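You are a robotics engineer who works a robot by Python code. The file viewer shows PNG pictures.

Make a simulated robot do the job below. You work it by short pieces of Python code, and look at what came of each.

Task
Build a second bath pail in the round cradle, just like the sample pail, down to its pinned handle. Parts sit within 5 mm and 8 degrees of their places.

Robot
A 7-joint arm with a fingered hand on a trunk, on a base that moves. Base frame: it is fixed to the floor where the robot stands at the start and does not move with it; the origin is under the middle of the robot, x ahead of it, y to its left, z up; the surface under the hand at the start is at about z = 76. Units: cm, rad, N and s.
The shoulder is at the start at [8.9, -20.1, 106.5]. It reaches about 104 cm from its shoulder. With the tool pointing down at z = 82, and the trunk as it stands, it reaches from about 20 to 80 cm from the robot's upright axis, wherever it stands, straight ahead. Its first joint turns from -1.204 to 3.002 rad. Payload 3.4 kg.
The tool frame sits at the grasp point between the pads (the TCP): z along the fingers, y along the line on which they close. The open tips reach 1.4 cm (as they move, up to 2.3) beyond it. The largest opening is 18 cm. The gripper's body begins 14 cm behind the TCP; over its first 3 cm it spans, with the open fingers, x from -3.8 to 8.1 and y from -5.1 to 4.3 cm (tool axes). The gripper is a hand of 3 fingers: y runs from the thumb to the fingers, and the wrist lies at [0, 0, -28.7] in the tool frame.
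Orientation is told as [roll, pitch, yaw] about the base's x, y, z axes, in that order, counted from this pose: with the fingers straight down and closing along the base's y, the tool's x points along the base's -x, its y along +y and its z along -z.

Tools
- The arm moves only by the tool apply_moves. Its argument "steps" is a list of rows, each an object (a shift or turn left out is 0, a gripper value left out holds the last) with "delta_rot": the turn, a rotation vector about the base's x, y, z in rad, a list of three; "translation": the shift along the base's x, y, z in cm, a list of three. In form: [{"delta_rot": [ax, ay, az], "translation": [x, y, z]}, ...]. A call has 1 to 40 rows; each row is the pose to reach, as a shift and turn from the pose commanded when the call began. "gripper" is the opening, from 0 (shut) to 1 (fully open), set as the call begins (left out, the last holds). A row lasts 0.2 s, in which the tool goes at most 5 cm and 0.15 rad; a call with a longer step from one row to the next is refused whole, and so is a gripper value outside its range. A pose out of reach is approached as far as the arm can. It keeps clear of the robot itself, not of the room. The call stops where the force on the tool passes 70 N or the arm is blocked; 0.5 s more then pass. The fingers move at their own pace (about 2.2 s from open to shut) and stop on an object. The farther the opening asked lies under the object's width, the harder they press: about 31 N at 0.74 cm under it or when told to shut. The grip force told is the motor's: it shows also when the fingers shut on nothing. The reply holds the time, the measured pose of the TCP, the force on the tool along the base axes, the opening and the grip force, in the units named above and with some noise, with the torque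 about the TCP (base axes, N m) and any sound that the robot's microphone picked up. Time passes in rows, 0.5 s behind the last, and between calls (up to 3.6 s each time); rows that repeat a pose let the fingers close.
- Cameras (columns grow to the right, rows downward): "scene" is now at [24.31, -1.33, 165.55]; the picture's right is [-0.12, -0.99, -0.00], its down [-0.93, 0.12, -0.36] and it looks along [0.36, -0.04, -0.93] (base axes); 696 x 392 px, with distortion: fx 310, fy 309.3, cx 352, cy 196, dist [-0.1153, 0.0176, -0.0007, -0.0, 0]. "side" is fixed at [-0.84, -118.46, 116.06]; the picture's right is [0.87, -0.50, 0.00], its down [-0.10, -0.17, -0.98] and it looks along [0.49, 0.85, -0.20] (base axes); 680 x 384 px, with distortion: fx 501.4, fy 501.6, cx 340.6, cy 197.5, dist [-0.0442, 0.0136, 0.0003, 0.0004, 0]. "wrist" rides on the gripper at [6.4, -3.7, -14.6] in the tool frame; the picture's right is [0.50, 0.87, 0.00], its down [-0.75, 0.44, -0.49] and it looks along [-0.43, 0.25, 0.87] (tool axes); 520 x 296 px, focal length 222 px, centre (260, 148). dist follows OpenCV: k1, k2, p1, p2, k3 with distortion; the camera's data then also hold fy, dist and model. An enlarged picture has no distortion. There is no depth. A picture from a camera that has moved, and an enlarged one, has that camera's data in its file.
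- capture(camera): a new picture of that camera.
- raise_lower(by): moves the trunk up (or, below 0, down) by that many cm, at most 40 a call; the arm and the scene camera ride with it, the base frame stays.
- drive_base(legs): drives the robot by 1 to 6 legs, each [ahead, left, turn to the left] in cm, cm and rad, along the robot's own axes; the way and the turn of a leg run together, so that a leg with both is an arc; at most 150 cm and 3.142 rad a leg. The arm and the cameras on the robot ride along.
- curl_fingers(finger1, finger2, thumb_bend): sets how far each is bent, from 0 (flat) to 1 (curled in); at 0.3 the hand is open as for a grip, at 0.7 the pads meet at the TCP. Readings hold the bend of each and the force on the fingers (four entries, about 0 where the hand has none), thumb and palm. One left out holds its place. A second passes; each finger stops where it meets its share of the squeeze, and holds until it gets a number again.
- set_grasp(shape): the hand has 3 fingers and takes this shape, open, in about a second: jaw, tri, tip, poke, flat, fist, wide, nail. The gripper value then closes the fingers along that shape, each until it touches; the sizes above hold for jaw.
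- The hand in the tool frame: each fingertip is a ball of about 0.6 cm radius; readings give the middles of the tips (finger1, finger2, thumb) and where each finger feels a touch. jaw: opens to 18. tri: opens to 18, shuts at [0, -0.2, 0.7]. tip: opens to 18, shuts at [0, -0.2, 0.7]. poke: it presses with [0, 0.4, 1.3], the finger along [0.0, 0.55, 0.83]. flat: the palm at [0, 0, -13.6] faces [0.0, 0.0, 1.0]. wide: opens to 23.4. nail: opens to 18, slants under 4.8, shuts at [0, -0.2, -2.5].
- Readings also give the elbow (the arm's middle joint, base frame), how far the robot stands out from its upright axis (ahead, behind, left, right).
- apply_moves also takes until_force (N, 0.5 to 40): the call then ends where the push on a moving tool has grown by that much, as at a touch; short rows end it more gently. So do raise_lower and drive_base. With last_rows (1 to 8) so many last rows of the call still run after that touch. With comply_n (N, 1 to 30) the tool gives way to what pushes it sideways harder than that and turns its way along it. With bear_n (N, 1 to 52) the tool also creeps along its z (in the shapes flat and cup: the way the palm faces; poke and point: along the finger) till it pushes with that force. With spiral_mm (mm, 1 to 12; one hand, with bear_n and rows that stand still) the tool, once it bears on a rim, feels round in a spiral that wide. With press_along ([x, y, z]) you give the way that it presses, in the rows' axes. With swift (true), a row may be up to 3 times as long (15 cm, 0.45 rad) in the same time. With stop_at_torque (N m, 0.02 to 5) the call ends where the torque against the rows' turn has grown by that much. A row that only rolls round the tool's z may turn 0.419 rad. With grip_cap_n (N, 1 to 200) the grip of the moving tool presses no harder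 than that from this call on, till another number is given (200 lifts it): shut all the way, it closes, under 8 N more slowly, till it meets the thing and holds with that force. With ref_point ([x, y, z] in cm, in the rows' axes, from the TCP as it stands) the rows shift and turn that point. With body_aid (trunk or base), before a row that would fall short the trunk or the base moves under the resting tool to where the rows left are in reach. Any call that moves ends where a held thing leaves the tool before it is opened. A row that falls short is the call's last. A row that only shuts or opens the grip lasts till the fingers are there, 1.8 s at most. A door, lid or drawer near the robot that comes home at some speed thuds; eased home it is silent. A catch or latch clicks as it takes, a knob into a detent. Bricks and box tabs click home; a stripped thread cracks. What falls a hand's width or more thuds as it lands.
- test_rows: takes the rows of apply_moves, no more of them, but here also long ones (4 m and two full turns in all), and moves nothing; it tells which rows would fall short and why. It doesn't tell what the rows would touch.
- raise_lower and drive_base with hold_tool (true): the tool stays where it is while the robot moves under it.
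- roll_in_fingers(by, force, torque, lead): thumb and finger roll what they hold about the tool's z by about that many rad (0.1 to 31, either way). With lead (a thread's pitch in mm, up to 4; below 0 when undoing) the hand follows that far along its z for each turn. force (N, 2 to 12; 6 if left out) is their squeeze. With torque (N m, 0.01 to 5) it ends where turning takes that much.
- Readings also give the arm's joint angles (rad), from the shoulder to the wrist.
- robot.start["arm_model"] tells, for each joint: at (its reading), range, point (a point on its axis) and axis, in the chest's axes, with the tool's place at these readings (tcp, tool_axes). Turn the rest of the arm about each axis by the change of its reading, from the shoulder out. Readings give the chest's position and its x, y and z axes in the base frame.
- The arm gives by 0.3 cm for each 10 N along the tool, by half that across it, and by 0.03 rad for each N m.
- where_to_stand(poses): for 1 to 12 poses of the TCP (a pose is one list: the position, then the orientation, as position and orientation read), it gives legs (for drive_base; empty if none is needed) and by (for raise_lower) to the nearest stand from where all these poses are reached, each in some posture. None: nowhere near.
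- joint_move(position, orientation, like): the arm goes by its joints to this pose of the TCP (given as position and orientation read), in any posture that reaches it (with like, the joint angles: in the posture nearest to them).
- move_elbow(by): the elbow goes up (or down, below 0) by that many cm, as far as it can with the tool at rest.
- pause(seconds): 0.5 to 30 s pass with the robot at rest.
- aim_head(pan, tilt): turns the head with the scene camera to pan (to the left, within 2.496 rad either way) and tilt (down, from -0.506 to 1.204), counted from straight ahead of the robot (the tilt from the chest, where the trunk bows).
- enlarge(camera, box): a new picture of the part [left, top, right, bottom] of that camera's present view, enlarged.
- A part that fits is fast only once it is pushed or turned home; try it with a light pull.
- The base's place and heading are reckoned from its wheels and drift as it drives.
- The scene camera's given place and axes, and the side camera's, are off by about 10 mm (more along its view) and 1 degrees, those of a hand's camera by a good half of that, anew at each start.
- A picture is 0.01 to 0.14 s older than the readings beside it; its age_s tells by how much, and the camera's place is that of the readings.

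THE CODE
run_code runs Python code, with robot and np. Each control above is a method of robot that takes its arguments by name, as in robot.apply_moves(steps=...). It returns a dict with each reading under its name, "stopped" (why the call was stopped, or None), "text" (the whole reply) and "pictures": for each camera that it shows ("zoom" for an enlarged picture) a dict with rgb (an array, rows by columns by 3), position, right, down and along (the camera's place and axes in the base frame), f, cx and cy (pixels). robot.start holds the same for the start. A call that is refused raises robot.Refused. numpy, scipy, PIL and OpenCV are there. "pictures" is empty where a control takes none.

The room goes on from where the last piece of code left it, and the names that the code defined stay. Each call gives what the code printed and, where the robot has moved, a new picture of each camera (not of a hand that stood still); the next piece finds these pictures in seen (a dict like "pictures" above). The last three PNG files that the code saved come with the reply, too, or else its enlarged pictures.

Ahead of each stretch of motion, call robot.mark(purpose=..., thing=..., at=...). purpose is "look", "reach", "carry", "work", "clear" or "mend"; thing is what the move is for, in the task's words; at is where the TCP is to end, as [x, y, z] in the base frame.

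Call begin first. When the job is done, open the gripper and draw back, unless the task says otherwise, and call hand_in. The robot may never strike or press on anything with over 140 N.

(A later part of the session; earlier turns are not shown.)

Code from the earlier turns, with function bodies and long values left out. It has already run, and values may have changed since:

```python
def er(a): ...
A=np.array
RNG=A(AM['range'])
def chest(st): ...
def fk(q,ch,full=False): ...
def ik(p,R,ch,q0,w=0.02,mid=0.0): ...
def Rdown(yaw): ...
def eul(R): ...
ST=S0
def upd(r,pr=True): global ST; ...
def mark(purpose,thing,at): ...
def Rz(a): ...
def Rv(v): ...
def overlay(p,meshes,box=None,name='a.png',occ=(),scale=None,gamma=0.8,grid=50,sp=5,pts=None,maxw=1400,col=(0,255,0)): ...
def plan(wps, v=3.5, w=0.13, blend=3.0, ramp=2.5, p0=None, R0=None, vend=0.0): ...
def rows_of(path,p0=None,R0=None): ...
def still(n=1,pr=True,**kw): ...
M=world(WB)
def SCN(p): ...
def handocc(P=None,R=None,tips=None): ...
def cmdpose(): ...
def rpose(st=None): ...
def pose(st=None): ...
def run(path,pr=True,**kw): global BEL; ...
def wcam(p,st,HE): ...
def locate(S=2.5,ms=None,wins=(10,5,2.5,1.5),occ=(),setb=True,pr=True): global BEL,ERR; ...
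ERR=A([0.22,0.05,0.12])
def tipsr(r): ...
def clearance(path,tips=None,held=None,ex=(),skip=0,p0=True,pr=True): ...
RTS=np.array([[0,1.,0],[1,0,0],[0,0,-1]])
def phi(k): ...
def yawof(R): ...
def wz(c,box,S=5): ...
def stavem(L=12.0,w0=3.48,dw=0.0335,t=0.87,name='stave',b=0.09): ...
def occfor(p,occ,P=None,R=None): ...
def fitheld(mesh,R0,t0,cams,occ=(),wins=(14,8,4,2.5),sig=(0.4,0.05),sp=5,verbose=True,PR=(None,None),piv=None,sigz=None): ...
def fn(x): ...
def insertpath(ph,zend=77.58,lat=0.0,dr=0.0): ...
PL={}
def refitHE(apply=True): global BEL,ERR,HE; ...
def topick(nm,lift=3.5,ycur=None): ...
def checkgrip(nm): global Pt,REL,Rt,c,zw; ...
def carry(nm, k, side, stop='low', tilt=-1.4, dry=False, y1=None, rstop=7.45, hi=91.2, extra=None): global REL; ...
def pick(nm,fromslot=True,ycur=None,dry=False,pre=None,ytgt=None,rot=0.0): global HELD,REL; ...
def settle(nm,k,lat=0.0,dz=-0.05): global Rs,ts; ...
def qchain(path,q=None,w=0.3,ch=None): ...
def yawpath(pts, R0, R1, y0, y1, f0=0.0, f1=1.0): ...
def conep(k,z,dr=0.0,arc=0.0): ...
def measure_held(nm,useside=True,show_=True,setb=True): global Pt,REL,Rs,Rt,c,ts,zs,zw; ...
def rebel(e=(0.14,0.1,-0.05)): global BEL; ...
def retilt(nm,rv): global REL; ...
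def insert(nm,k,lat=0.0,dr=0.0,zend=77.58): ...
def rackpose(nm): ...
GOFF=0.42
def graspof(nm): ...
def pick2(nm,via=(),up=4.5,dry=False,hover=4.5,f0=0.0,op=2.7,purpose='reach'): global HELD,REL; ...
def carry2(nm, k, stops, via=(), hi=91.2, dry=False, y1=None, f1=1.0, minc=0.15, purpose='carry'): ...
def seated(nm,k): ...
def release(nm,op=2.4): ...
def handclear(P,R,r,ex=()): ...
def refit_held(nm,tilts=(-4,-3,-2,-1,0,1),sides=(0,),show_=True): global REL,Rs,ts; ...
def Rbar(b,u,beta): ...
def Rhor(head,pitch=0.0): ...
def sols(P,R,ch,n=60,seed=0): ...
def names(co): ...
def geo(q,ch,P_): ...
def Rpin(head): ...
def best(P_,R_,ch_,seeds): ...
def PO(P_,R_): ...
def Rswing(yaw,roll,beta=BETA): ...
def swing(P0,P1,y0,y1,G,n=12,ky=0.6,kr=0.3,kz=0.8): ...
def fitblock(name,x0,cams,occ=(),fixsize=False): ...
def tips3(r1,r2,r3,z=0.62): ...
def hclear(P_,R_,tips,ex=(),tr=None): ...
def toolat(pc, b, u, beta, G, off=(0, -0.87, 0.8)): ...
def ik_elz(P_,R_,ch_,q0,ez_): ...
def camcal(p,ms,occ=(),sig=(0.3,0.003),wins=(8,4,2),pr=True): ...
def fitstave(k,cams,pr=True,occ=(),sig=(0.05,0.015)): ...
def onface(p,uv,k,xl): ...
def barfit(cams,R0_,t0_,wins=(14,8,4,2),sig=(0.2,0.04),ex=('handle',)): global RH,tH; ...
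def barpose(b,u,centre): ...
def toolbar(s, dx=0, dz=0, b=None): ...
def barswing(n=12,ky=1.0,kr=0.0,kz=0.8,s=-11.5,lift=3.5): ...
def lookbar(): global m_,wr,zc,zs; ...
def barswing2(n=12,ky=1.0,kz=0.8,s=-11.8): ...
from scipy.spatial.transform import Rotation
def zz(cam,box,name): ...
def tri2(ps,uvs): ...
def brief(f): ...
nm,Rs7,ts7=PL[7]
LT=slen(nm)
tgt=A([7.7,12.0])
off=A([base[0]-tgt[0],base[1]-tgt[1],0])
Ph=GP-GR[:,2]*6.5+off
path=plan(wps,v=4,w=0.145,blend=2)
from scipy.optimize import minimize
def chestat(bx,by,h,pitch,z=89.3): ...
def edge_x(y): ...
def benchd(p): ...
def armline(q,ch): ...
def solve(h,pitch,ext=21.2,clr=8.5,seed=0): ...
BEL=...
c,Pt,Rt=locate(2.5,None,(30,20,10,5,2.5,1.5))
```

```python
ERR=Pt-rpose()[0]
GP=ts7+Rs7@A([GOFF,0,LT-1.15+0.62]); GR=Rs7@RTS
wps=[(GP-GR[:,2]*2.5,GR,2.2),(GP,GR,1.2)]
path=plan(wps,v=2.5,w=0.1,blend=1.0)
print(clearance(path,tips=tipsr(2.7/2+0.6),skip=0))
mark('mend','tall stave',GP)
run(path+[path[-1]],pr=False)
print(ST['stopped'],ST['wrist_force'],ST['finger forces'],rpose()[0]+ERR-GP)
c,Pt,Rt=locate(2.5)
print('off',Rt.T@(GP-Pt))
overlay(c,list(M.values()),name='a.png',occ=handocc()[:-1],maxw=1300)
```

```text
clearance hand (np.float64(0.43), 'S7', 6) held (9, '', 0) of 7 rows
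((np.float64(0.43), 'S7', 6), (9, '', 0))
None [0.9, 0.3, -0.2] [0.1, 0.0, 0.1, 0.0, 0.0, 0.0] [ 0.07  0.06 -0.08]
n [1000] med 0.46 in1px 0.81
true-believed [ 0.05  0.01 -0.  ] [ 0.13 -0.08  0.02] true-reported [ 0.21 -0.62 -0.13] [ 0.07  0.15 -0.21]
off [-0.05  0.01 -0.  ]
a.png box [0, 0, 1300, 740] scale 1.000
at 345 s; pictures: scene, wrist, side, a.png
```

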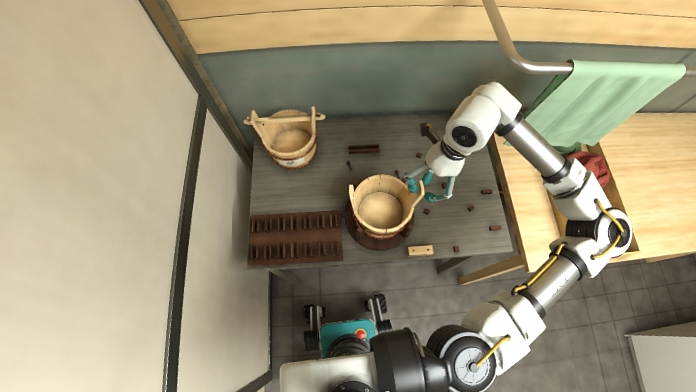

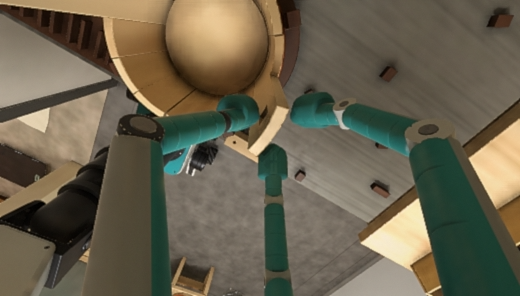

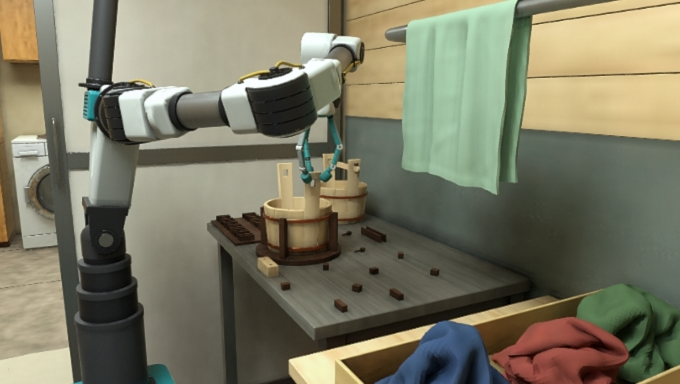

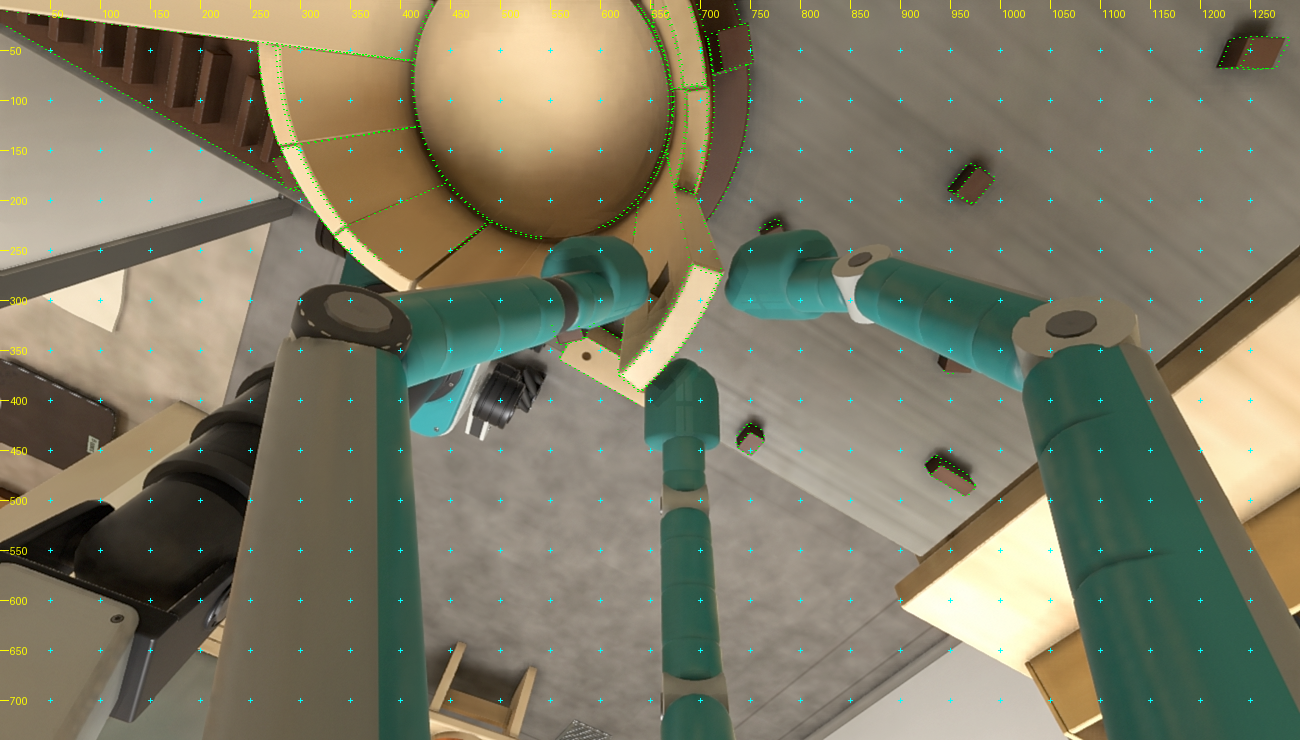

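```python
still(1,False,gripper=0.75/23.4,grip_cap_n=12)
print(ST['grip_width'],ST['finger forces'],ST['fingertips'],ST.get('touch'),ST.get('mean force'))
P,R=pose()
REL=(R.T@Rs7,R.T@(ts7-P)); print(REL)
HELD='F5'; S7old=M['S7']; PL7old=PL[7]
ok=0.9<ST['grip_width']<1.6 and ST['finger forces'][4]>6
if ok:
    ax=Rs7[:,2]; rad=er(phi(7))
    Rc=R@Rv(A([np.radians(1.5),0,0]))
    wps=[(P+ax*1.0,R,0.8),(P+ax*4-rad*0.1,Rc,1.6),(P+ax*12-rad*0.2,Rc,2.5),(P+ax*12-rad*0.2+[0,0,2.5],Rc)]
    path=plan(wps,v=2.5,w=0.1,blend=0.8)
    print(robot.test_rows(steps=rows_of(path))['text'])
    M.pop('S7')
    mark('mend','tall stave',path[-1][0])
    run(path+[path[-1]],grip_cap_n=24)
    measure_held('F5')
```

```text
1.03 [10.9, 10.5, 0.0, 0.1, 14.0, 0.0] [[0.21, 0.38, 0.5], [-0.36, 0.43, 0.5], [-0.01, -1.27, 0.58]] [[0.13, 0.15, 0.55], [-0.22, 0.24, 0.51], [0.01, -0.91, 0.65]] [-0.22, 0.13, 0.12]
(array([[-0.,  1.,  0.],
       [ 1.,  0., -0.],
       [-0.,  0., -1.]]), array([-0.07, -0.36, 20.85]))
every row is in reach
fingertips at the last pose, as now bent (base frame): [[53.1, -12.8, 112.4], [52.6, -12.8, 112.4], [52.9, -11.2, 112.5]]
t 349.7 stop None 
 pos [52.79, -12.6, 112.94] ori [-0.121, 0.002, 3.112] F [-0.1, -0.3, 0.4] M [0.01, 0.03, 0.01] w 1.11 gf 13.9 
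 tips [[0.23, 0.21, 0.56], [-0.26, 0.22, 0.49], [0.05, -1.32, 0.66]] ff [9.2, 10.0, 0.0, 0.0, 17.6, 0.0] 
 q [2.215, 1.066, -1.482, 1.7, -1.143, 1.97, -0.752] elbow [32.58, -38.97, 123.63]
 extra {'touch': [[0.22, -0.08, 0.67], [-0.27, -0.05, 0.68], [-0.02, -0.98, 0.65]], "joints allow a turn about the tool's z of": [3.84, -2.269]}
n [788] med 0.40 in1px 0.82
true-believed [-0.05  0.02 -0.03] [-0.32 -0.14  0.12] true-reported [ 0.25 -0.43 -0.17] [-0.12  0.07 -0.1 ]
n [258, 313] med 0.46 in1px 0.78
slot 7 foot r 8.21 z 92.09 lat -0.13 | top r 10.25 lat +0.03 | lean 5.5 side 0.4 twist 0.3
in hand [-0.16 -0.03 20.83] [-1.34 -0.4   0.41]
a.png box [0, 0, 520, 600] scale 1.538
b.png box [224, 0, 459, 590] scale 1.800
at 350 s; pictures: scene, wrist, side, a.png, b.png
```

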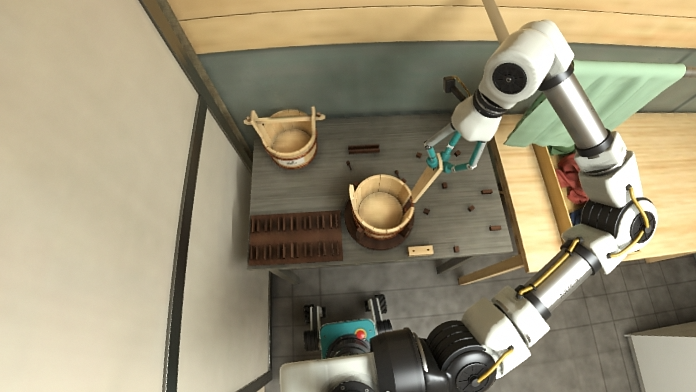

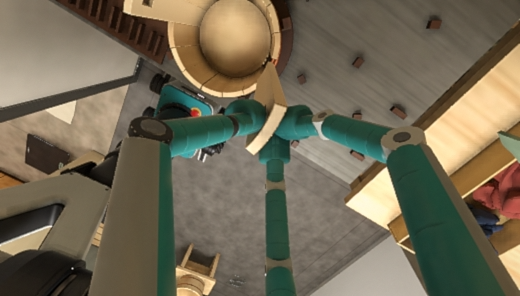

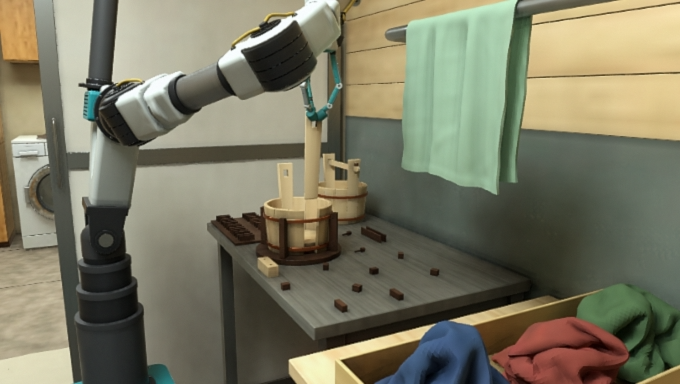

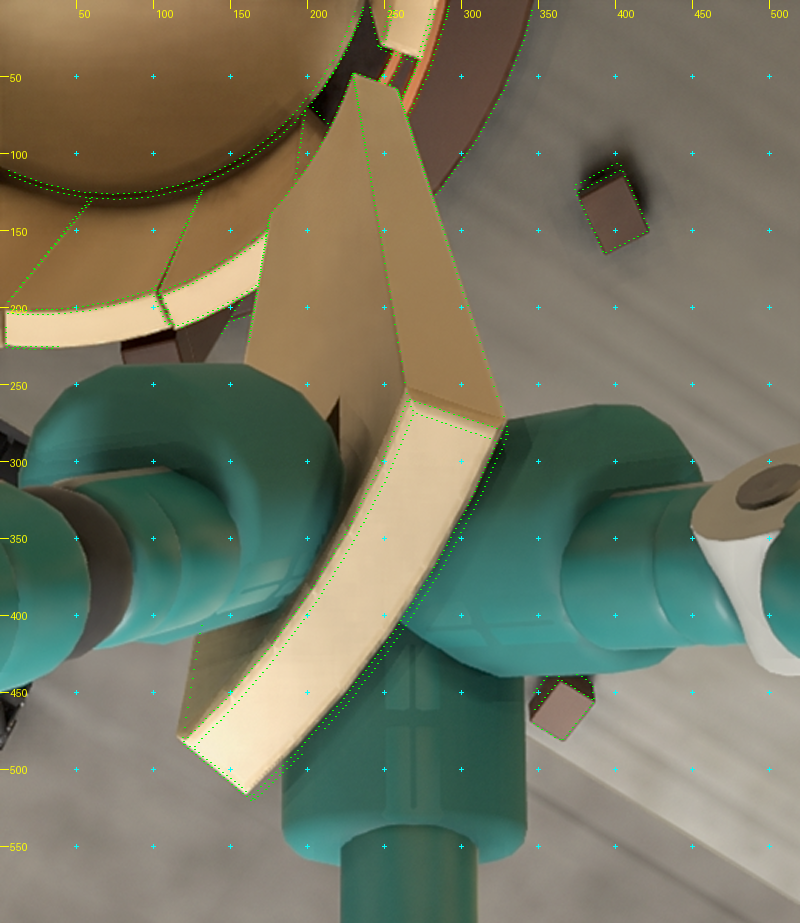

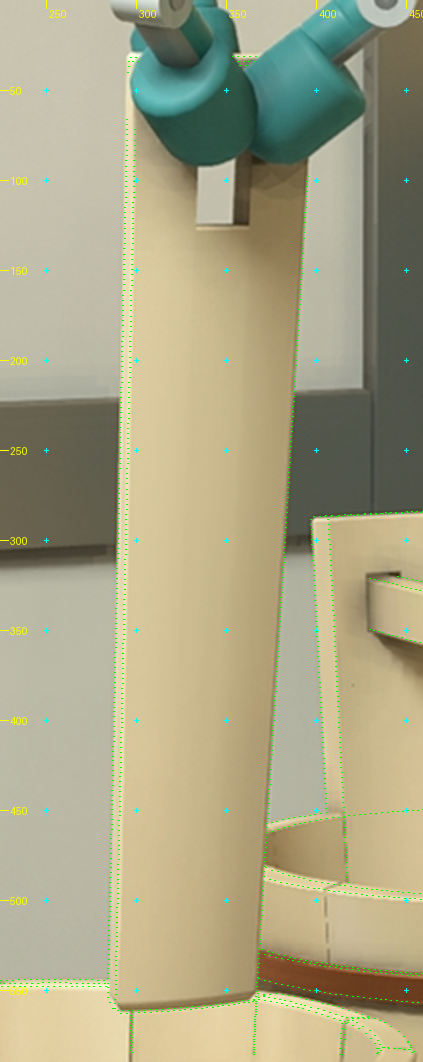

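```python
def leg(x,y,h):
    b=A(ST['robot x, y, heading']); D=A([x-b[0],y-b[1],0.]); th=h-b[2]
    k=1 if abs(th)<1e-4 else (th/2)/np.sin(th/2)
    v=k*Rz(-b[2]-th/2)@D; return [round(float(v[0]),2),round(float(v[1]),2),round(float(th),3)]
def resetbel():
    global BEL
    Pr,Rr_=rpose(); BEL=(Pr+ERR,Rr_)
REL7=(REL[0].copy(),REL[1].copy())
lg=leg(-56,-82,0.7); print(lg)
mark('mend','handle',[-4,-72,89])
r=robot.drive_base(legs=[lg]); upd(r); resetbel(); print(ST['robot x, y, heading'],ST['stopped'])
if not ST['stopped']:
    dn=ST['trunk travel left (down, up)'][0]; print(dn)
    r=robot.raise_lower(by=float(dn)); upd(r); resetbel(); print(ST['text'])
```

```text
[-94.07, -67.47, 0.68]
t 355.8 stop None 
 pos [-4.46, -71.57, 112.92] ori [-0.119, 0.002, -2.507] F [0.5, 0.8, -0.7] M [-0.01, 0.01, 0.02] w 1.11 gf 14.1 
 tips [[0.23, 0.21, 0.56], [-0.26, 0.22, 0.49], [-0.06, -1.24, 0.64]] ff [10.8, 11.6, 0.0, 0.1, 19.8, 0.1] 
 q [2.215, 1.065, -1.482, 1.7, -1.143, 1.97, -0.749] elbow [-4.34, -105.06, 124.1]
 extra {'touch': [[0.21, -0.08, 0.7], [-0.13, -0.08, 0.6], [-0.01, -0.98, 0.57]], 'cut short': 'leg 1'}
[-56.42, -80.2, 0.689] None
-24.0
t 360.9 stop None 
 pos [-4.09, -71.36, 93.49] ori [-0.119, -0.016, -2.509] F [0.2, -0.7, -0.9] M [-0.04, 0.0, 0.03] w 1.11 gf 14.1 
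 tips [[0.23, 0.21, 0.56], [-0.26, 0.22, 0.49], [-0.06, -1.24, 0.64]] ff [10.9, 11.5, 0.0, 0.0, 19.8, 0.0] 
 q [2.489, 1.194, -1.349, 1.941, -1.044, 2.007, -0.59] elbow [1.23, -103.4, 102.94]
 extra {'touch': [[0.11, -0.07, 0.72], [-0.19, -0.11, 0.67], [0.05, -1.07, 0.65]], 'out of reach, approached as far as the arm can': 'row 1'}
clock: 360.9
position: [-4.09, -71.36, 93.49]
orientation: [-0.119, -0.016, -2.509]
wrist_force: [0.2, -0.7, -0.9]
moment: [-0.04, 0.0, 0.03]
grip_width: 1.11
finger_force: 14.1
shape: wide
bend: [0.71, 0.71, 0.66]
finger forces: [10.9, 11.5, 0.0, 0.0, 19.8, 0.0]
fingertips: [[0.23, 0.21, 0.56], [-0.26, 0.22, 0.49], [-0.06, -1.24, 0.64]]
touch: [[0.11, -0.07, 0.72], [-0.19, -0.11, 0.67], [0.05, -1.07, 0.65]]
joint angles: [2.489, 1.194, -1.349, 1.941, -1.044, 2.007, -0.59]
elbow: [1.23, -103.4, 102.94]
out of reach, approached as far as the arm can: row 1
trunk travel left (down, up): [-6.3, 47.9]
robot x, y, heading: [-56.41, -80.2, 0.689]
stands out: [57.3, 28.8, 26.5, 62.9]
chest position: [-45.78, -71.86, 95.4]
chest axes: [[0.6915, 0.5702, -0.4435], [-0.6341, 0.7732, 0.0053], [0.3459, 0.2775, 0.8963]]
head pan, tilt: [-0.126, 1.194]
at 361 s; pictures: scene, wrist, side
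```

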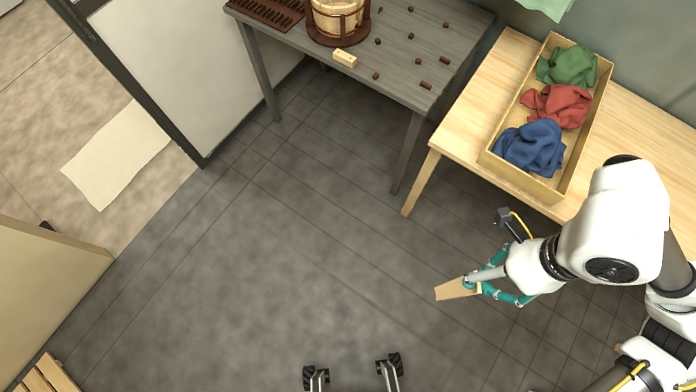

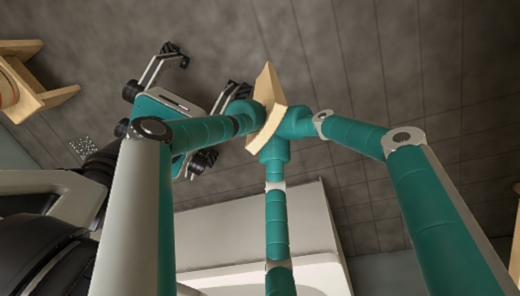

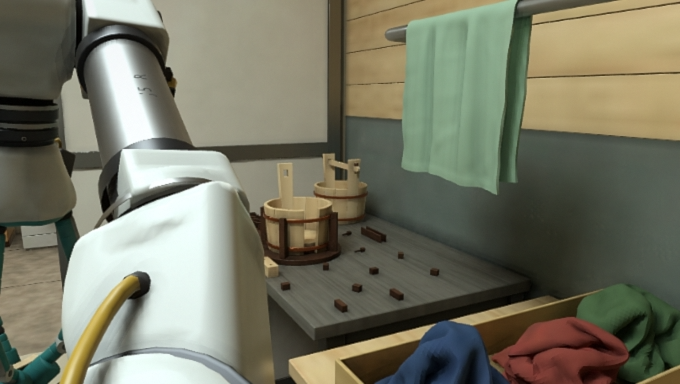

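```python
b=A(ST['robot x, y, heading'])
chL=chestat(b[0],b[1],b[2],0.585); chN=chest(ST)
shL=chL[0]+chL[1]@A([1.5,-19.73,0.05]); print('shoulder low',shL,'now',chN[0]+chN[1]@A([1.5,-19.73,0.05]))
HD=np.radians(-6)      # heading of the rake, about square to the handle
def Rrake(tilt,hd=HD): return Rz(hd)@Rv(A([0,-tilt,0]))@Rdown(-np.pi/2)
TI=np.radians(55); Rk=Rrake(TI); print(Rk)
for dx in (82,84,85,86):
    tip=A([shL[0]+dx,shL[1]-5,0.3]); Pk=tip-Rk[:,2]*20.85
    q_=ik(Pk,Rk,chL,A([0.87,0.24,0.7,0.65,1.3,-0.03,-1.31])); q_=q_[0] if isinstance(q_,tuple) else q_
    print(dx,Pk,q_,np.linalg.norm(fk(q_,chL)[0]-Pk))
tip=A([shL[0]+84.5,shL[1]-5,0.3]); Pk=tip-Rk[:,2]*20.85
P,R=pose(); y0=yawof(R); print(P,y0)
Pe=Pk+[0,0,12]
wps=yawpath([P,A([-2,-82,58])],R,Rrake(0.05),y0,-np.pi/2+HD)+[(A([4,-86,42]),Rrake(0.3)),(A([18,-88,30]),Rrake(0.62)),(Pe,Rk)]
path=plan(wps,v=3.2,w=0.09,blend=4,ramp=3); print(len(path))
print(robot.test_rows(steps=rows_of(path))['text'])
qs=qchain(path); qs=qs[0] if isinstance(qs,tuple) else qs
for i in list(range(0,len(path),4))+[len(path)-1]:
    try: print(path[i][0],np.round(qs[i],2),armline(qs[i],chN)[3])
    except Exception as e: print(e,qs); break
```

```text
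shoulder low [-30.   -84.53  88.51] now [-32.21 -86.25  94.67]
[[ 0.1   0.57  0.81]
 [ 0.99 -0.06 -0.09]
 [-0.    0.82 -0.57]]
82 [ 35.02 -87.74  12.26] [ 1.05  0.05  1.28  0.76  0.61 -0.16 -1.22] 5.7836594604515046e-05
84 [ 37.02 -87.74  12.26] [ 1.07  0.13  1.23  0.63  0.7  -0.1  -1.26] 7.882280036928711e-05
85 [ 38.02 -87.74  12.26] [ 1.07  0.19  1.15  0.55  0.81 -0.06 -1.29] 0.00010298257038645714
86 [ 39.02 -87.74  12.26] [ 1.06  0.26  0.95  0.45  1.05  0.01 -1.34] 0.00013666714988358814
[ -3.86 -71.9   93.31] -2.5109129547616664
32
would fall short: row 26, 27, 28, 29, 30, 31, 32 (row 26: joint 3, 5 at its end (1 is at the shoulder); short by 3.3 cm and 0.052 rad; another posture of the arm reaches the last pose; with body_aid the robot looks for a place from which the rows are in reach)
fingertips at the last pose, as now bent (base frame): [[37.8, -87.0, 24.3], [37.8, -87.6, 24.3], [37.0, -87.2, 23.1]]
setting an array element with a sequence. The requested array has an inhomogeneous shape after 1 dimensions. The detected shape was (2,) + inhomogeneous part. [(array([ 2.53,  1.23, -1.43,  1.95, -1.06,  1.99, -0.66]), np.float64(0.0014371621431764974)), (array([ 2.51,  1.26, -1.44,  1.98, -1.08,  1.97, -0.7 ]), np.float64(0.0003187447135185289)), (array([ 2.47,  1.3 , -1.45,  2.03, -1.12,  1.94, -0.78]), np.float64(0.0005347365869987934)), (array([ 2.43,  1.35, -1.47,  2.08, -1.16,  1.91, -0.88]), np.float64(0.000644918474677773)), (array([ 2.39,  1.4 , -1.5 ,  2.13, -1.22,  1.87, -0.98]), np.float64(0.0006669051431863239)), (array([ 2.35,  1.45, -1.53,  2.17, -1.28,  1.83, -1.07]), np.float64(0.0006858904995172904)), (array([ 2.31,  1.49, -1.57,  2.21, -1.34,  1.78, -1.17]), np.float64(0.0007045035411691324)), (array([ 2.27,  1.53, -1.6 ,  2.24, -1.41,  1.73, -1.26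]), np.float64(0.0007381798287139573)), (array([ 2.23,  1.57, -1.65,  2.27, -1.48,  1.67, -1.36]), np.float64(0.0007601670055558565)), (array([ 2.18,  1.61, -1.69,  2.29, -1.56,  1.61, -1.45]), np.float64(0.0007654147340505572)), (array([ 2.14,  1.63, -1.74,  2.3 , -1.63,  1.54, -1.54]), np.float64(0.0007621258987889526)), (array([ 2.1 ,  1.66, -1.79,  2.31, -1.71,  1.46, -1.62]), np.float64(0.000749747555391391)), (array([ 2.05,  1.67, -1.84,  2.3 , -1.8 ,  1.39, -1.68]), np.float64(0.0006685558093155403)), (array([ 2.01,  1.66, -1.89,  2.29, -1.9 ,  1.31, -1.67]), np.float64(0.0006488235679770986)), (array([ 1.97,  1.65, -1.94,  2.26, -2.  ,  1.24, -1.64]), np.float64(0.0007787050886910493)), (array([ 1.93,  1.62, -1.98,  2.24, -2.11,  1.16, -1.59]), np.float64(0.000907977240058453)), (array([ 1.89,  1.59, -2.03,  2.2 , -2.21,  1.1 , -1.52]), np.float64(0.0010736647516302474)), (array([ 1.84,  1.54, -2.07,  2.16, -2.33,  1.04, -1.44]), np.float64(0.0012526760052249623)), (array([ 1.8 ,  1.48, -2.09,  2.1 , -2.43,  0.99, -1.35]), np.float64(0.001214759274450416)), (array([ 1.76,  1.43, -2.1 ,  2.03, -2.52,  0.96, -1.28]), np.float64(0.0010783257612149303)), (array([ 1.72,  1.37, -2.11,  1.96, -2.6 ,  0.93, -1.2 ]), np.float64(0.0011089836315316816)), (array([ 1.67,  1.31, -2.11,  1.88, -2.69,  0.91, -1.12]), np.float64(0.0011178422036063772)), (array([ 1.62,  1.25, -2.1 ,  1.8 , -2.77,  0.9 , -1.04]), np.float64(0.0011013131053635094)), (array([ 1.59,  1.18, -2.13,  1.7 , -2.84,  0.88, -0.95]), np.float64(0.07848678927032447)), (array([ 1.81,  0.95, -2.55,  1.59, -2.84,  0.83, -0.64]), np.float64(0.639430495055986)), (array([ 1.77,  0.89, -2.55,  1.48, -2.84,  0.81, -0.6 ]), np.float64(0.9740047215082324)), (array([ 1.73,  0.82, -2.55,  1.35, -2.84,  0.79, -0.56]), np.float64(1.2237785354658652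)), (array([ 1.67,  0.76, -2.55,  1.21, -2.84,  0.76, -0.52]), np.float64(1.3678480702592024)), (array([ 1.6 ,  0.69, -2.55,  1.05, -2.84,  0.72, -0.49]), np.float64(1.370523918145777)), (array([ 1.52,  0.63, -2.55,  0.87, -2.84,  0.67, -0.45]), np.float64(1.2087752413028985)), (array([ 1.46,  0.58, -2.55,  0.75, -2.84,  0.63, -0.43]), np.float64(0.9926295822395194)), (array([ 1.44,  0.57, -2.55,  0.69, -2.84,  0.62, -0.42]), np.float64(0.8775306977122918))]
at 361 s; pictures: scene, wrist, side
```

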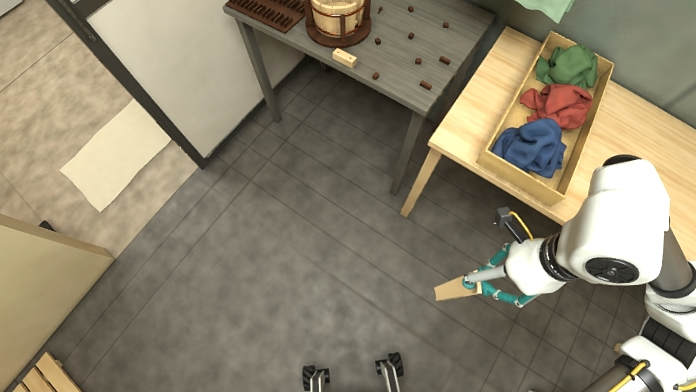

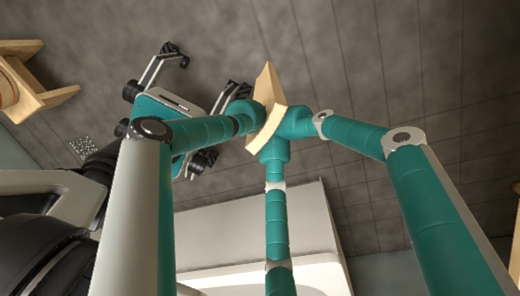

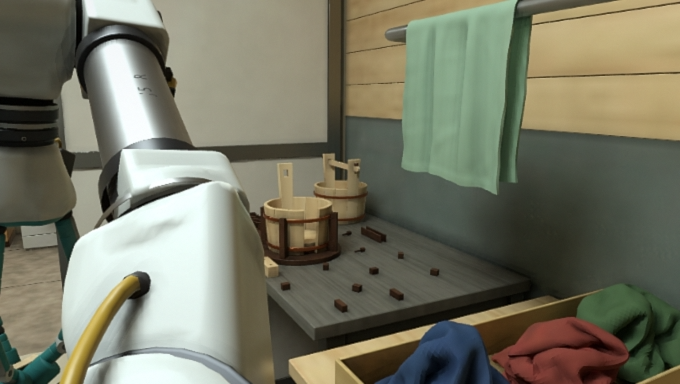

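```python
def jac(q,ch):
    p,R,pts,axs=fk(q,ch,full=True); return np.r_[np.cross(axs,p-pts).T,axs.T*20]
def swivel(q,ch,n=400):
    p0,R0=fk(q,ch)[:2]; out=[q.copy()]
    for i in range(n):
        J=jac(q,ch); nv=np.linalg.svd(J)[2][-1]
        z0=armline(q,ch)[3][2]; z1=armline(q+0.01*nv,ch)[3][2]
        if abs(z1-z0)<2e-3: break
        if z1>z0: nv=-nv
        q=q+0.03*nv
        for _ in range(2):
            p,R=fk(q,ch)[:2]; e=np.r_[p0-p,20*Rotation.from_matrix(R0@R.T).as_rotvec()]; q=q+np.linalg.pinv(jac(q,ch))@e
        if np.any(q<A(RNG)[:,0]+0.02) or np.any(q>A(RNG)[:,1]-0.02): print('limit',q); break
        out.append(q.copy())
    return out
P,R=pose()
P1=A([6,-87,38.])
wps=yawpath([P,A([0,-80,70]),P1],R,Rrake(0.0),y0,-np.pi/2+HD,0,0.7)
path1=plan(wps,v=3.5,w=0.1,blend=4,ramp=3); print(len(path1))
print(robot.test_rows(steps=rows_of(path1))['text'])
qs=[a[0] for a in qchain(path1)]; print(qs[-1],armline(qs[-1],chN)[3])
sw=swivel(qs[-1],chN)
for q_ in sw[::12]+[sw[-1]]: print(q_,armline(q_,chN)[3])
for TI in np.radians([45,50,55]):
  for dx in (82,84.5):
    Rk=Rrake(TI); tip=A([shL[0]+dx,shL[1]-5,0.3]); Pk=tip-Rk[:,2]*20.85
    p2=plan([(Pk+[0,0,10],Rk)],v=3,w=0.09,p0=P1,R0=Rrake(0.0))
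    q2=qchain(p2,sw[-1]); e=q2[-1]
    q3=qchain([(Pk+[0,0,3.7],Rk),(Pk,Rk)],e[0],ch=chL)[-1]
    g=armline(q3[0],chL); sh_=g[2]+[88-tip[0],0,0]; el_=g[3]+[88-tip[0],0,0]
    print(round(np.degrees(TI)),dx,e[0],q3,'clr',min(benchd(sh_+t*(el_-sh_)) for t in np.linspace(0,1,20)).round(1))
```

```text
20
every row is in reach
fingertips at the last pose, as now bent (base frame): [[6.0, -86.2, 37.7], [5.9, -86.8, 37.7], [4.5, -86.4, 37.6]]
[ 1.79  1.45 -2.11  1.75 -1.78  0.83 -1.96] [  -4.55 -112.99   93.54]
limit [ 0.3   0.24  0.68  1.89 -2.84  1.91 -2.92]
[ 1.79  1.45 -2.11  1.75 -1.78  0.83 -1.96] [  -4.55 -112.99   93.54]
[ 1.55  1.47 -1.84  1.75 -1.8   0.86 -1.97] [  -5.14 -113.55   92.75]
[ 1.31  1.47 -1.58  1.75 -1.82  0.88 -1.97] [  -5.66 -113.99   92.05]
[ 1.06  1.47 -1.31  1.76 -1.83  0.91 -1.98] [  -6.17 -114.4    91.37]
[ 0.82  1.46 -1.05  1.76 -1.85  0.93 -1.99] [  -6.74 -114.83   90.59]
[ 0.58  1.44 -0.78  1.76 -1.87  0.97 -2.01] [  -7.49 -115.32   89.59]
[ 0.36  1.4  -0.51  1.76 -1.9   1.02 -2.03] [  -8.64 -115.95   88.04]
[ 0.17  1.31 -0.25  1.76 -1.96  1.11 -2.07] [ -10.74 -116.76   85.2 ]
[ 0.07  1.16 -0.01  1.77 -2.06  1.26 -2.15] [ -14.38 -117.17   80.27]
[ 0.06  0.96  0.16  1.79 -2.19  1.43 -2.26] [ -18.75 -116.01   74.3 ]
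[ 0.09  0.76  0.31  1.81 -2.33  1.59 -2.4 ] [ -22.92 -112.99   68.59]
[ 0.15  0.57  0.44  1.83 -2.5   1.73 -2.56] [ -26.44 -108.41   63.72]
[ 0.23  0.39  0.57  1.86 -2.67  1.84 -2.74] [ -29.13 -102.71   60.  ]
[ 0.3   0.25  0.67  1.89 -2.83  1.9  -2.9 ] [-30.68 -97.4   57.85]
45 82 [ 1.29  0.88 -1.73  0.83 -2.84  0.49 -1.18] (array([ 1.56,  0.64, -2.5 ,  0.72, -2.84,  0.44, -0.47]), np.float64(0.002999049531221139)) clr -11.3
45 84.5 [ 1.02  0.82 -1.02  0.68 -2.84  0.42 -1.73] (array([ 1.35,  0.74, -1.76,  0.55, -2.84,  0.34, -1.12]), np.float64(0.015187771921372387)) clr -1.4
50 82 [ 1.49  0.62 -2.55  0.8  -2.84  0.57 -0.45] (array([ 1.48,  0.55, -2.55,  0.64, -2.84,  0.54, -0.37]), np.float64(0.7559454709080452)) clr -4.3
50 84.5 [ 1.44  0.62 -2.45  0.66 -2.84  0.48 -0.53] (array([ 1.43,  0.52, -2.53,  0.48, -2.84,  0.43, -0.38]), np.float64(0.005690131952490438)) clr 0.7
55 82 [ 1.39  0.53 -2.55  0.68 -2.84  0.66 -0.39] (array([ 1.34,  0.44, -2.55,  0.45, -2.84,  0.59, -0.31]), np.float64(0.9929913990694118)) clr 1.8
55 84.5 [ 1.35  0.51 -2.55  0.54 -2.84  0.55 -0.38] (array([ 1.27,  0.41, -2.53,  0.25, -2.84,  0.45, -0.32]), np.float64(0.02329411940396975)) clr 5.4
at 361 s; pictures: scene, wrist, side
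```

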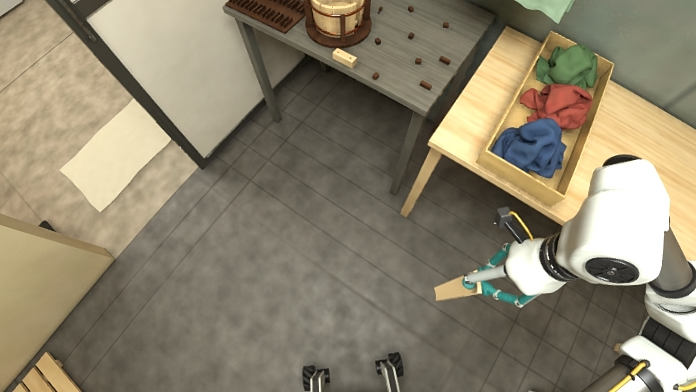

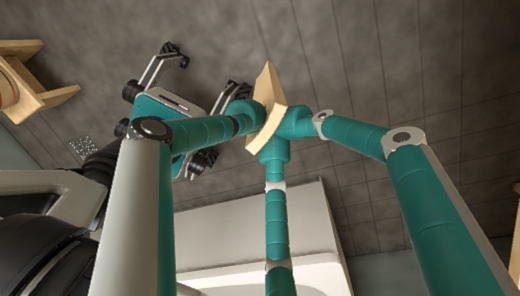

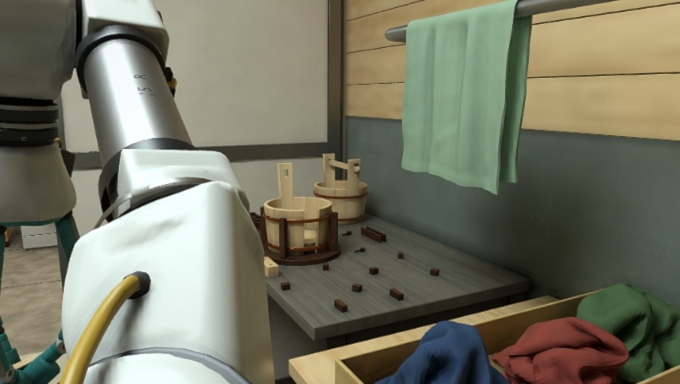

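```python
shN=chN[0]+chN[1]@A([1.5,-19.73,0.05])
def dirv(tilt,hd): return A([np.sin(tilt)*np.cos(hd),np.sin(tilt)*np.sin(hd),-np.cos(tilt)])
def posew(sh,st,shd,d,tilt,hd):
    R_=Rrake(np.radians(tilt),np.radians(hd)); return sh+dirv(np.radians(st),np.radians(shd))*d+R_[:,2]*28.7,R_
P,R=pose()
for shd,hd,hd1,tl in ((-15,25,45,70),(-20,20,40,75),(-20,30,40,60),(-25,15,35,75)):
    Pa,Ra=posew(shN,62,shd+10,44,0,hd1)
    Pb,Rb=posew(shN,42,shd,55,35,hd1)
    Pc,Rc=posew(shN,35,shd,64,tl,hd)
    wps=yawpath([P,Pa],R,Ra,y0,-np.pi/2+np.radians(hd1))+[(Pb,Rb),(Pc,Rc)]
    p1=plan(wps,v=3.5,w=0.11,blend=4,ramp=3)
    t=robot.test_rows(steps=rows_of(p1))['text'].split('\n')[0]
    qc=qchain(p1); qs=A([a[0] for a in qc])
    print(shd,hd,hd1,tl,len(p1),t,'\n min',qs.min(0),'max',qs.max(0),'\n end',qs[-1],'tip',Pc+Rc[:,2]*20.85)
    sw=swivel(qs[-1],chN); print(' sw',sw[-1],armline(sw[-1],chN)[3],'j6 min',min(abs(a[5]) for a in sw))
    Pd,Rd=posew(shN,32.6,-5,73.3,67,-6)
    p2=plan([(Pd,Rd)],v=3,w=0.09,p0=Pc,R0=Rc); q2=qchain(p2,sw[-1])[-1]; print(' final',q2,armline(q2[0],chN)[3])
```

```text
-15 25 45 70 31 every row is in reach 
 min [ 0.02  0.66 -2.19  1.2  -2.84 -0.2  -2.96] max [ 2.53  1.69  0.1   2.13 -1.06  1.99 -0.67] 
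 end [ 0.15  0.66  0.1   1.2  -2.84 -0.2  -2.7 ] tip [ 45.44 -76.07  25.3 ]
limit [ 0.15  0.65  0.11  1.2  -2.86 -0.2  -2.69]
 sw [ 0.15  0.66  0.1   1.2  -2.84 -0.2  -2.7 ] [ -24.5  -110.24   65.57] j6 min 0.20074182615513583
 final (array([ 0.79,  0.46,  0.31,  0.05, -2.84, -0.59, -2.98]), np.float64(1.071599389172742)) [-12.61 -92.05  62.04]
-20 20 40 75 31 would fall short: row 23 (row 23: joint 5 at its end (1 is at the shoulder); short by 1.7 cm and 0.087 rad; another posture of the arm reaches the last pose; with body_aid the robot looks for a place from which the rows are in reach) 
 min [-0.13  0.6  -2.29  1.2  -2.84 -0.28 -2.95] max [ 2.53  1.77  0.24  2.14 -1.06  1.99 -0.67] 
 end [ 0.09  0.6   0.24  1.2  -2.84 -0.28 -2.73] tip [ 47.26 -82.43  29.42]
limit [ 0.09  0.6   0.25  1.2  -2.86 -0.27 -2.72]
 sw [ 0.09  0.6   0.24  1.2  -2.84 -0.28 -2.73] [ -27.3  -110.26   64.98] j6 min 0.27700463318599594
 final (array([ 0.79,  0.46,  0.31,  0.05, -2.84, -0.59, -2.98]), np.float64(1.0715994033797496)) [-12.61 -92.05  62.04]
-20 30 40 60 28 would fall short: row 22 (row 22: joint 5 at its end (1 is at the shoulder); short by 0.7 cm and 0.017 rad; another posture of the arm reaches the last pose; with body_aid the robot looks for a place from which the rows are in reach) 
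 min [ 0.02  0.81 -2.3   1.2  -2.84 -0.15 -2.95] max [ 2.53  1.77 -0.08  2.14 -1.06  1.99 -0.67] 
 end [ 0.11  0.81 -0.08  1.2  -2.84 -0.15 -2.55] tip [ 39.44 -77.35  17.47]
limit [ 0.11  0.81 -0.07  1.2  -2.86 -0.15 -2.53]
 sw [ 0.11  0.81 -0.08  1.2  -2.84 -0.15 -2.55] [ -21.5  -113.39   69.55] j6 min 0.1495117870110131
 final (array([ 0.79,  0.46,  0.31,  0.05, -2.84, -0.59, -2.98]), np.float64(1.071599393382513)) [-12.61 -92.05  62.04]
-25 15 35 75 31 would fall short: row 22 (row 22: joint 5 at its end (1 is at the shoulder); short by 1.0 cm and 0.035 rad; another posture of the arm reaches the last pose; with body_aid the robot looks for a place from which the rows are in reach) 
 min [-0.25  0.57 -2.49  1.2  -2.84 -0.28 -2.95] max [ 2.54  1.85  0.34  2.16 -1.06  1.99 -0.67] 
 end [ 0.03  0.57  0.34  1.2  -2.84 -0.28 -2.73] tip [ 47.29 -89.37  29.42]
limit [ 0.03  0.56  0.34  1.2  -2.87 -0.27 -2.72]
 sw [ 0.03  0.57  0.34  1.2  -2.84 -0.28 -2.73] [ -29.41 -110.6    64.98] j6 min 0.27700747940461723
 final (array([ 0.79,  0.46,  0.31,  0.05, -2.84, -0.59, -2.98]), np.float64(1.071599400921358)) [-12.61 -92.05  62.04]
at 361 s; pictures: scene, wrist, side
```

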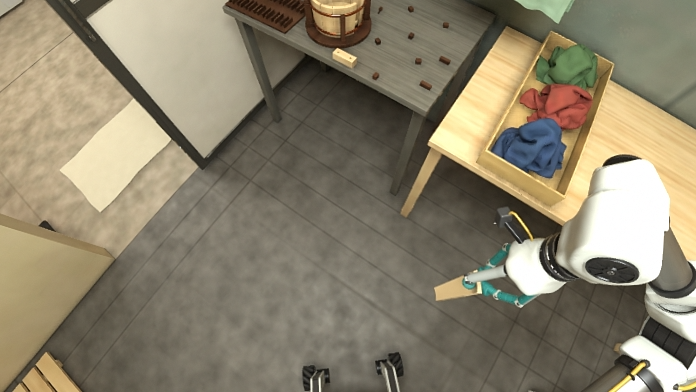

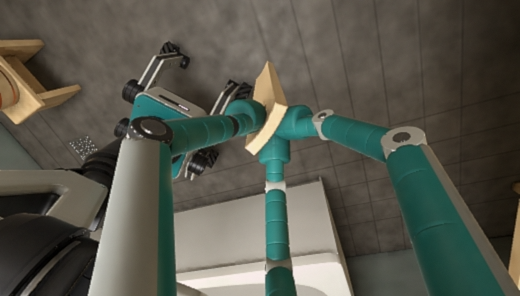

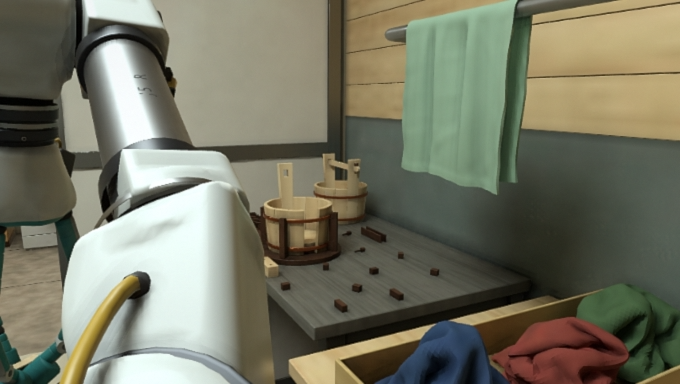

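```python
lo_,hi_=A(RNG)[:,0],A(RNG)[:,1]
def chain(path,q,ch):
    out=[]
    for p_,R_ in path:
        for _ in range(4):
            p,R=fk(q,ch)[:2]; e=np.r_[p_-p,20*Rotation.from_matrix(R_@R.T).as_rotvec()]; J=jac(q,ch)
            q=q+J.T@np.linalg.solve(J@J.T+0.05*np.eye(6),e)
        out.append(q.copy())
    return A(out)
qn=A(ST['joint angles']); P,R=pose()
res=[]
for shd in (-10,-20):
 for st,d in ((52,62),(52,68),(58,56)):
  for hd in (55,70,85):
   for tl,d2 in ((65,66),(75,66)):
    Pa,Ra=posew(shN,st,shd,d,0,hd)
    Pm,Rm=posew(shN,(st+36)/2,shd,(d+d2)/2,tl*0.55,hd)
    Pc,Rc=posew(shN,36,shd,d2,tl,hd-25)
    wps=yawpath([P,Pa],R,Ra,y0,-np.pi/2+np.radians(hd))+[(Pm,Rm),(Pc,Rc)]
    p1=plan(wps,v=3.5,w=0.11,blend=4,ramp=3); qs=chain(p1,qn,chN)
    mg=np.minimum(qs[2:]-lo_,hi_-qs[2:]).min(0)
    tips=A([p_+R_[:,2]*20.85 for p_,R_ in p1]); leg_=np.hypot(tips[:,0]-35.4,tips[:,1]+51.6).min()
    print(shd,st,d,hd,tl,len(p1),'end',qs[-1],'j5min',qs[:,4].min().round(2),'j6min',qs[:,5].min().round(2),'j7min',qs[:,6].min().round(2),'leg',leg_.round(0),'zmin',tips[:,2].min().round(0))
```

```text
-10 52 62 55 65 35 end [ 0.31  0.35  0.15  1.05 -0.5   0.22 -5.44] j5min -1.66 j6min 0.09 j7min -5.44 leg 18.0 zmin 7.0
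-10 52 62 55 75 37 end [ 0.34  0.28  0.25  1.06 -0.4   0.35 -5.62] j5min -1.66 j6min 0.12 j7min -5.62 leg 15.0 zmin 7.0
-10 52 62 70 65 35 end [ 0.27  0.55 -0.18  1.13 -0.11  0.28 -5.65] j5min -1.67 j6min 0.2 j7min -5.65 leg 10.0 zmin 7.0
-10 52 62 70 75 37 end [ 0.27  0.51 -0.11  1.15 -0.01  0.41 -5.79] j5min -1.67 j6min 0.23 j7min -5.79 leg 8.0 zmin 7.0
-10 52 62 85 65 37 end [ 0.3   0.74 -0.51  1.19  0.18  0.4  -5.82] j5min -1.68 j6min 0.34 j7min -5.82 leg 7.0 zmin 7.0
-10 52 62 85 75 38 end [ 0.29  0.73 -0.49  1.21  0.3   0.53 -5.94] j5min -1.68 j6min 0.35 j7min -5.94 leg 5.0 zmin 7.0
-10 52 68 55 65 37 end [ 0.3   0.36  0.12  1.07 -0.4   0.2  -5.51] j5min -1.63 j6min 0.12 j7min -5.51 leg 18.0 zmin 3.0
-10 52 68 55 75 38 end [ 0.32  0.3   0.21  1.08 -0.31  0.33 -5.68] j5min -1.63 j6min 0.18 j7min -5.68 leg 16.0 zmin 3.0
-10 52 68 70 65 37 end [ 0.27  0.55 -0.18  1.13 -0.1   0.28 -5.66] j5min -1.63 j6min 0.25 j7min -5.66 leg 10.0 zmin 3.0
-10 52 68 70 75 38 end [ 0.27  0.51 -0.12  1.15 -0.01  0.41 -5.79] j5min -1.63 j6min 0.32 j7min -5.79 leg 8.0 zmin 3.0
-10 52 68 85 65 37 end [ 0.29  0.72 -0.48  1.17  0.11  0.4  -5.77] j5min -1.64 j6min 0.39 j7min -5.77 leg 7.0 zmin 3.0
-10 52 68 85 75 38 end [ 0.28  0.71 -0.44  1.19  0.21  0.53 -5.88] j5min -1.64 j6min 0.46 j7min -5.88 leg 5.0 zmin 3.0
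-10 58 56 55 65 33 end [ 0.31  0.35  0.16  1.05 -0.51  0.22 -5.44] j5min -1.66 j6min 0.03 j7min -5.44 leg 18.0 zmin 13.0
-10 58 56 55 75 34 end [ 0.33  0.29  0.25  1.07 -0.4   0.35 -5.63] j5min -1.66 j6min 0.05 j7min -5.63 leg 15.0 zmin 14.0
-10 58 56 70 65 34 end [ 0.26  0.57 -0.22  1.16  0.04  0.26 -5.76] j5min -1.67 j6min 0.13 j7min -5.76 leg 10.0 zmin 13.0
-10 58 56 70 75 36 end [ 0.26  0.56 -0.19  1.19  0.19  0.38 -5.93] j5min -1.67 j6min 0.15 j7min -5.93 leg 8.0 zmin 14.0
-10 58 56 85 65 37 end [ 0.33  0.81 -0.62  1.24  0.45  0.38 -6.01] j5min -1.67 j6min 0.27 j7min -6.01 leg 7.0 zmin 13.0
-10 58 56 85 75 38 end [ 0.35  0.85 -0.69  1.28  0.67  0.54 -6.17] j5min -1.67 j6min 0.3 j7min -6.17 leg 5.0 zmin 14.0
-20 52 62 55 65 36 end [ 0.17  0.48  0.06  1.15 -0.01  0.22 -5.75] j5min -1.67 j6min 0.09 j7min -5.75 leg 25.0 zmin 7.0
-20 52 62 55 75 37 end [ 0.18  0.44  0.12  1.17  0.09  0.34 -5.89] j5min -1.67 j6min 0.09 j7min -5.89 leg 23.0 zmin 7.0
-20 52 62 70 65 36 end [ 0.14  0.73 -0.3   1.25  0.49  0.32 -6.05] j5min -1.68 j6min 0.2 j7min -6.05 leg 16.0 zmin 7.0
-20 52 62 70 75 37 end [ 0.15  0.76 -0.33  1.28  0.67  0.48 -6.2 ] j5min -1.68 j6min 0.21 j7min -6.2 leg 14.0 zmin 7.0
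-20 52 62 85 65 37 end [ 0.3   0.98 -0.81  1.31  0.82  0.52 -6.23] j5min -1.68 j6min 0.31 j7min -6.23 leg 13.0 zmin 7.0
-20 52 62 85 75 38 end [ 0.36  1.02 -0.93  1.33  0.95  0.73 -6.3 ] j5min -1.68 j6min 0.32 j7min -6.3 leg 10.0 zmin 7.0
-20 52 68 55 65 37 end [ 0.17  0.49  0.05  1.16  0.06  0.2  -5.8 ] j5min -1.63 j6min 0.15 j7min -5.8 leg 25.0 zmin 3.0
-20 52 68 55 75 39 end [ 0.18  0.46  0.1   1.18  0.15  0.34 -5.93] j5min -1.63 j6min 0.21 j7min -5.93 leg 23.0 zmin 3.0
-20 52 68 70 65 37 end [ 0.14  0.71 -0.28  1.24  0.42  0.32 -6.  ] j5min -1.64 j6min 0.3 j7min -6.0 leg 16.0 zmin 3.0
-20 52 68 70 75 39 end [ 0.14  0.72 -0.28  1.26  0.55  0.47 -6.12] j5min -1.64 j6min 0.34 j7min -6.12 leg 14.0 zmin 3.0
-20 52 68 85 65 37 end [ 0.24  0.92 -0.68  1.28  0.64  0.5  -6.12] j5min -1.65 j6min 0.43 j7min -6.12 leg 13.0 zmin 3.0
-20 52 68 85 75 39 end [ 0.26  0.95 -0.73  1.3   0.75  0.67 -6.19] j5min -1.65 j6min 0.45 j7min -6.19 leg 10.0 zmin 3.0
-20 58 56 55 65 34 end [ 0.17  0.48  0.05  1.16  0.03  0.21 -5.78] j5min -1.67 j6min 0.01 j7min -5.78 leg 25.0 zmin 13.0
-20 58 56 55 75 35 end [ 0.17  0.48  0.07  1.21  0.27  0.32 -6.02] j5min -1.67 j6min -0.04 j7min -6.02 leg 23.0 zmin 14.0
-20 58 56 70 65 34 end [ 0.35  1.02 -0.83  1.36  1.4   0.5  -6.6 ] j5min -1.68 j6min 0.13 j7min -6.6 leg 16.0 zmin 13.0
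-20 58 56 70 75 36 end [ 0.66  1.1  -1.33  1.37  1.55  0.86 -6.56] j5min -1.67 j6min 0.12 j7min -6.57 leg 14.0 zmin 14.0
-20 58 56 85 65 37 end [ 0.75  1.11 -1.52  1.36  1.34  0.73 -6.46] j5min -1.68 j6min 0.27 j7min -6.46 leg 13.0 zmin 13.0
-20 58 56 85 75 38 end [ 0.88  1.11 -1.72  1.36  1.39  0.97 -6.45] j5min -1.68 j6min 0.29 j7min -6.45 leg 10.0 zmin 14.0
at 361 s; pictures: none, as the robot has not moved
```

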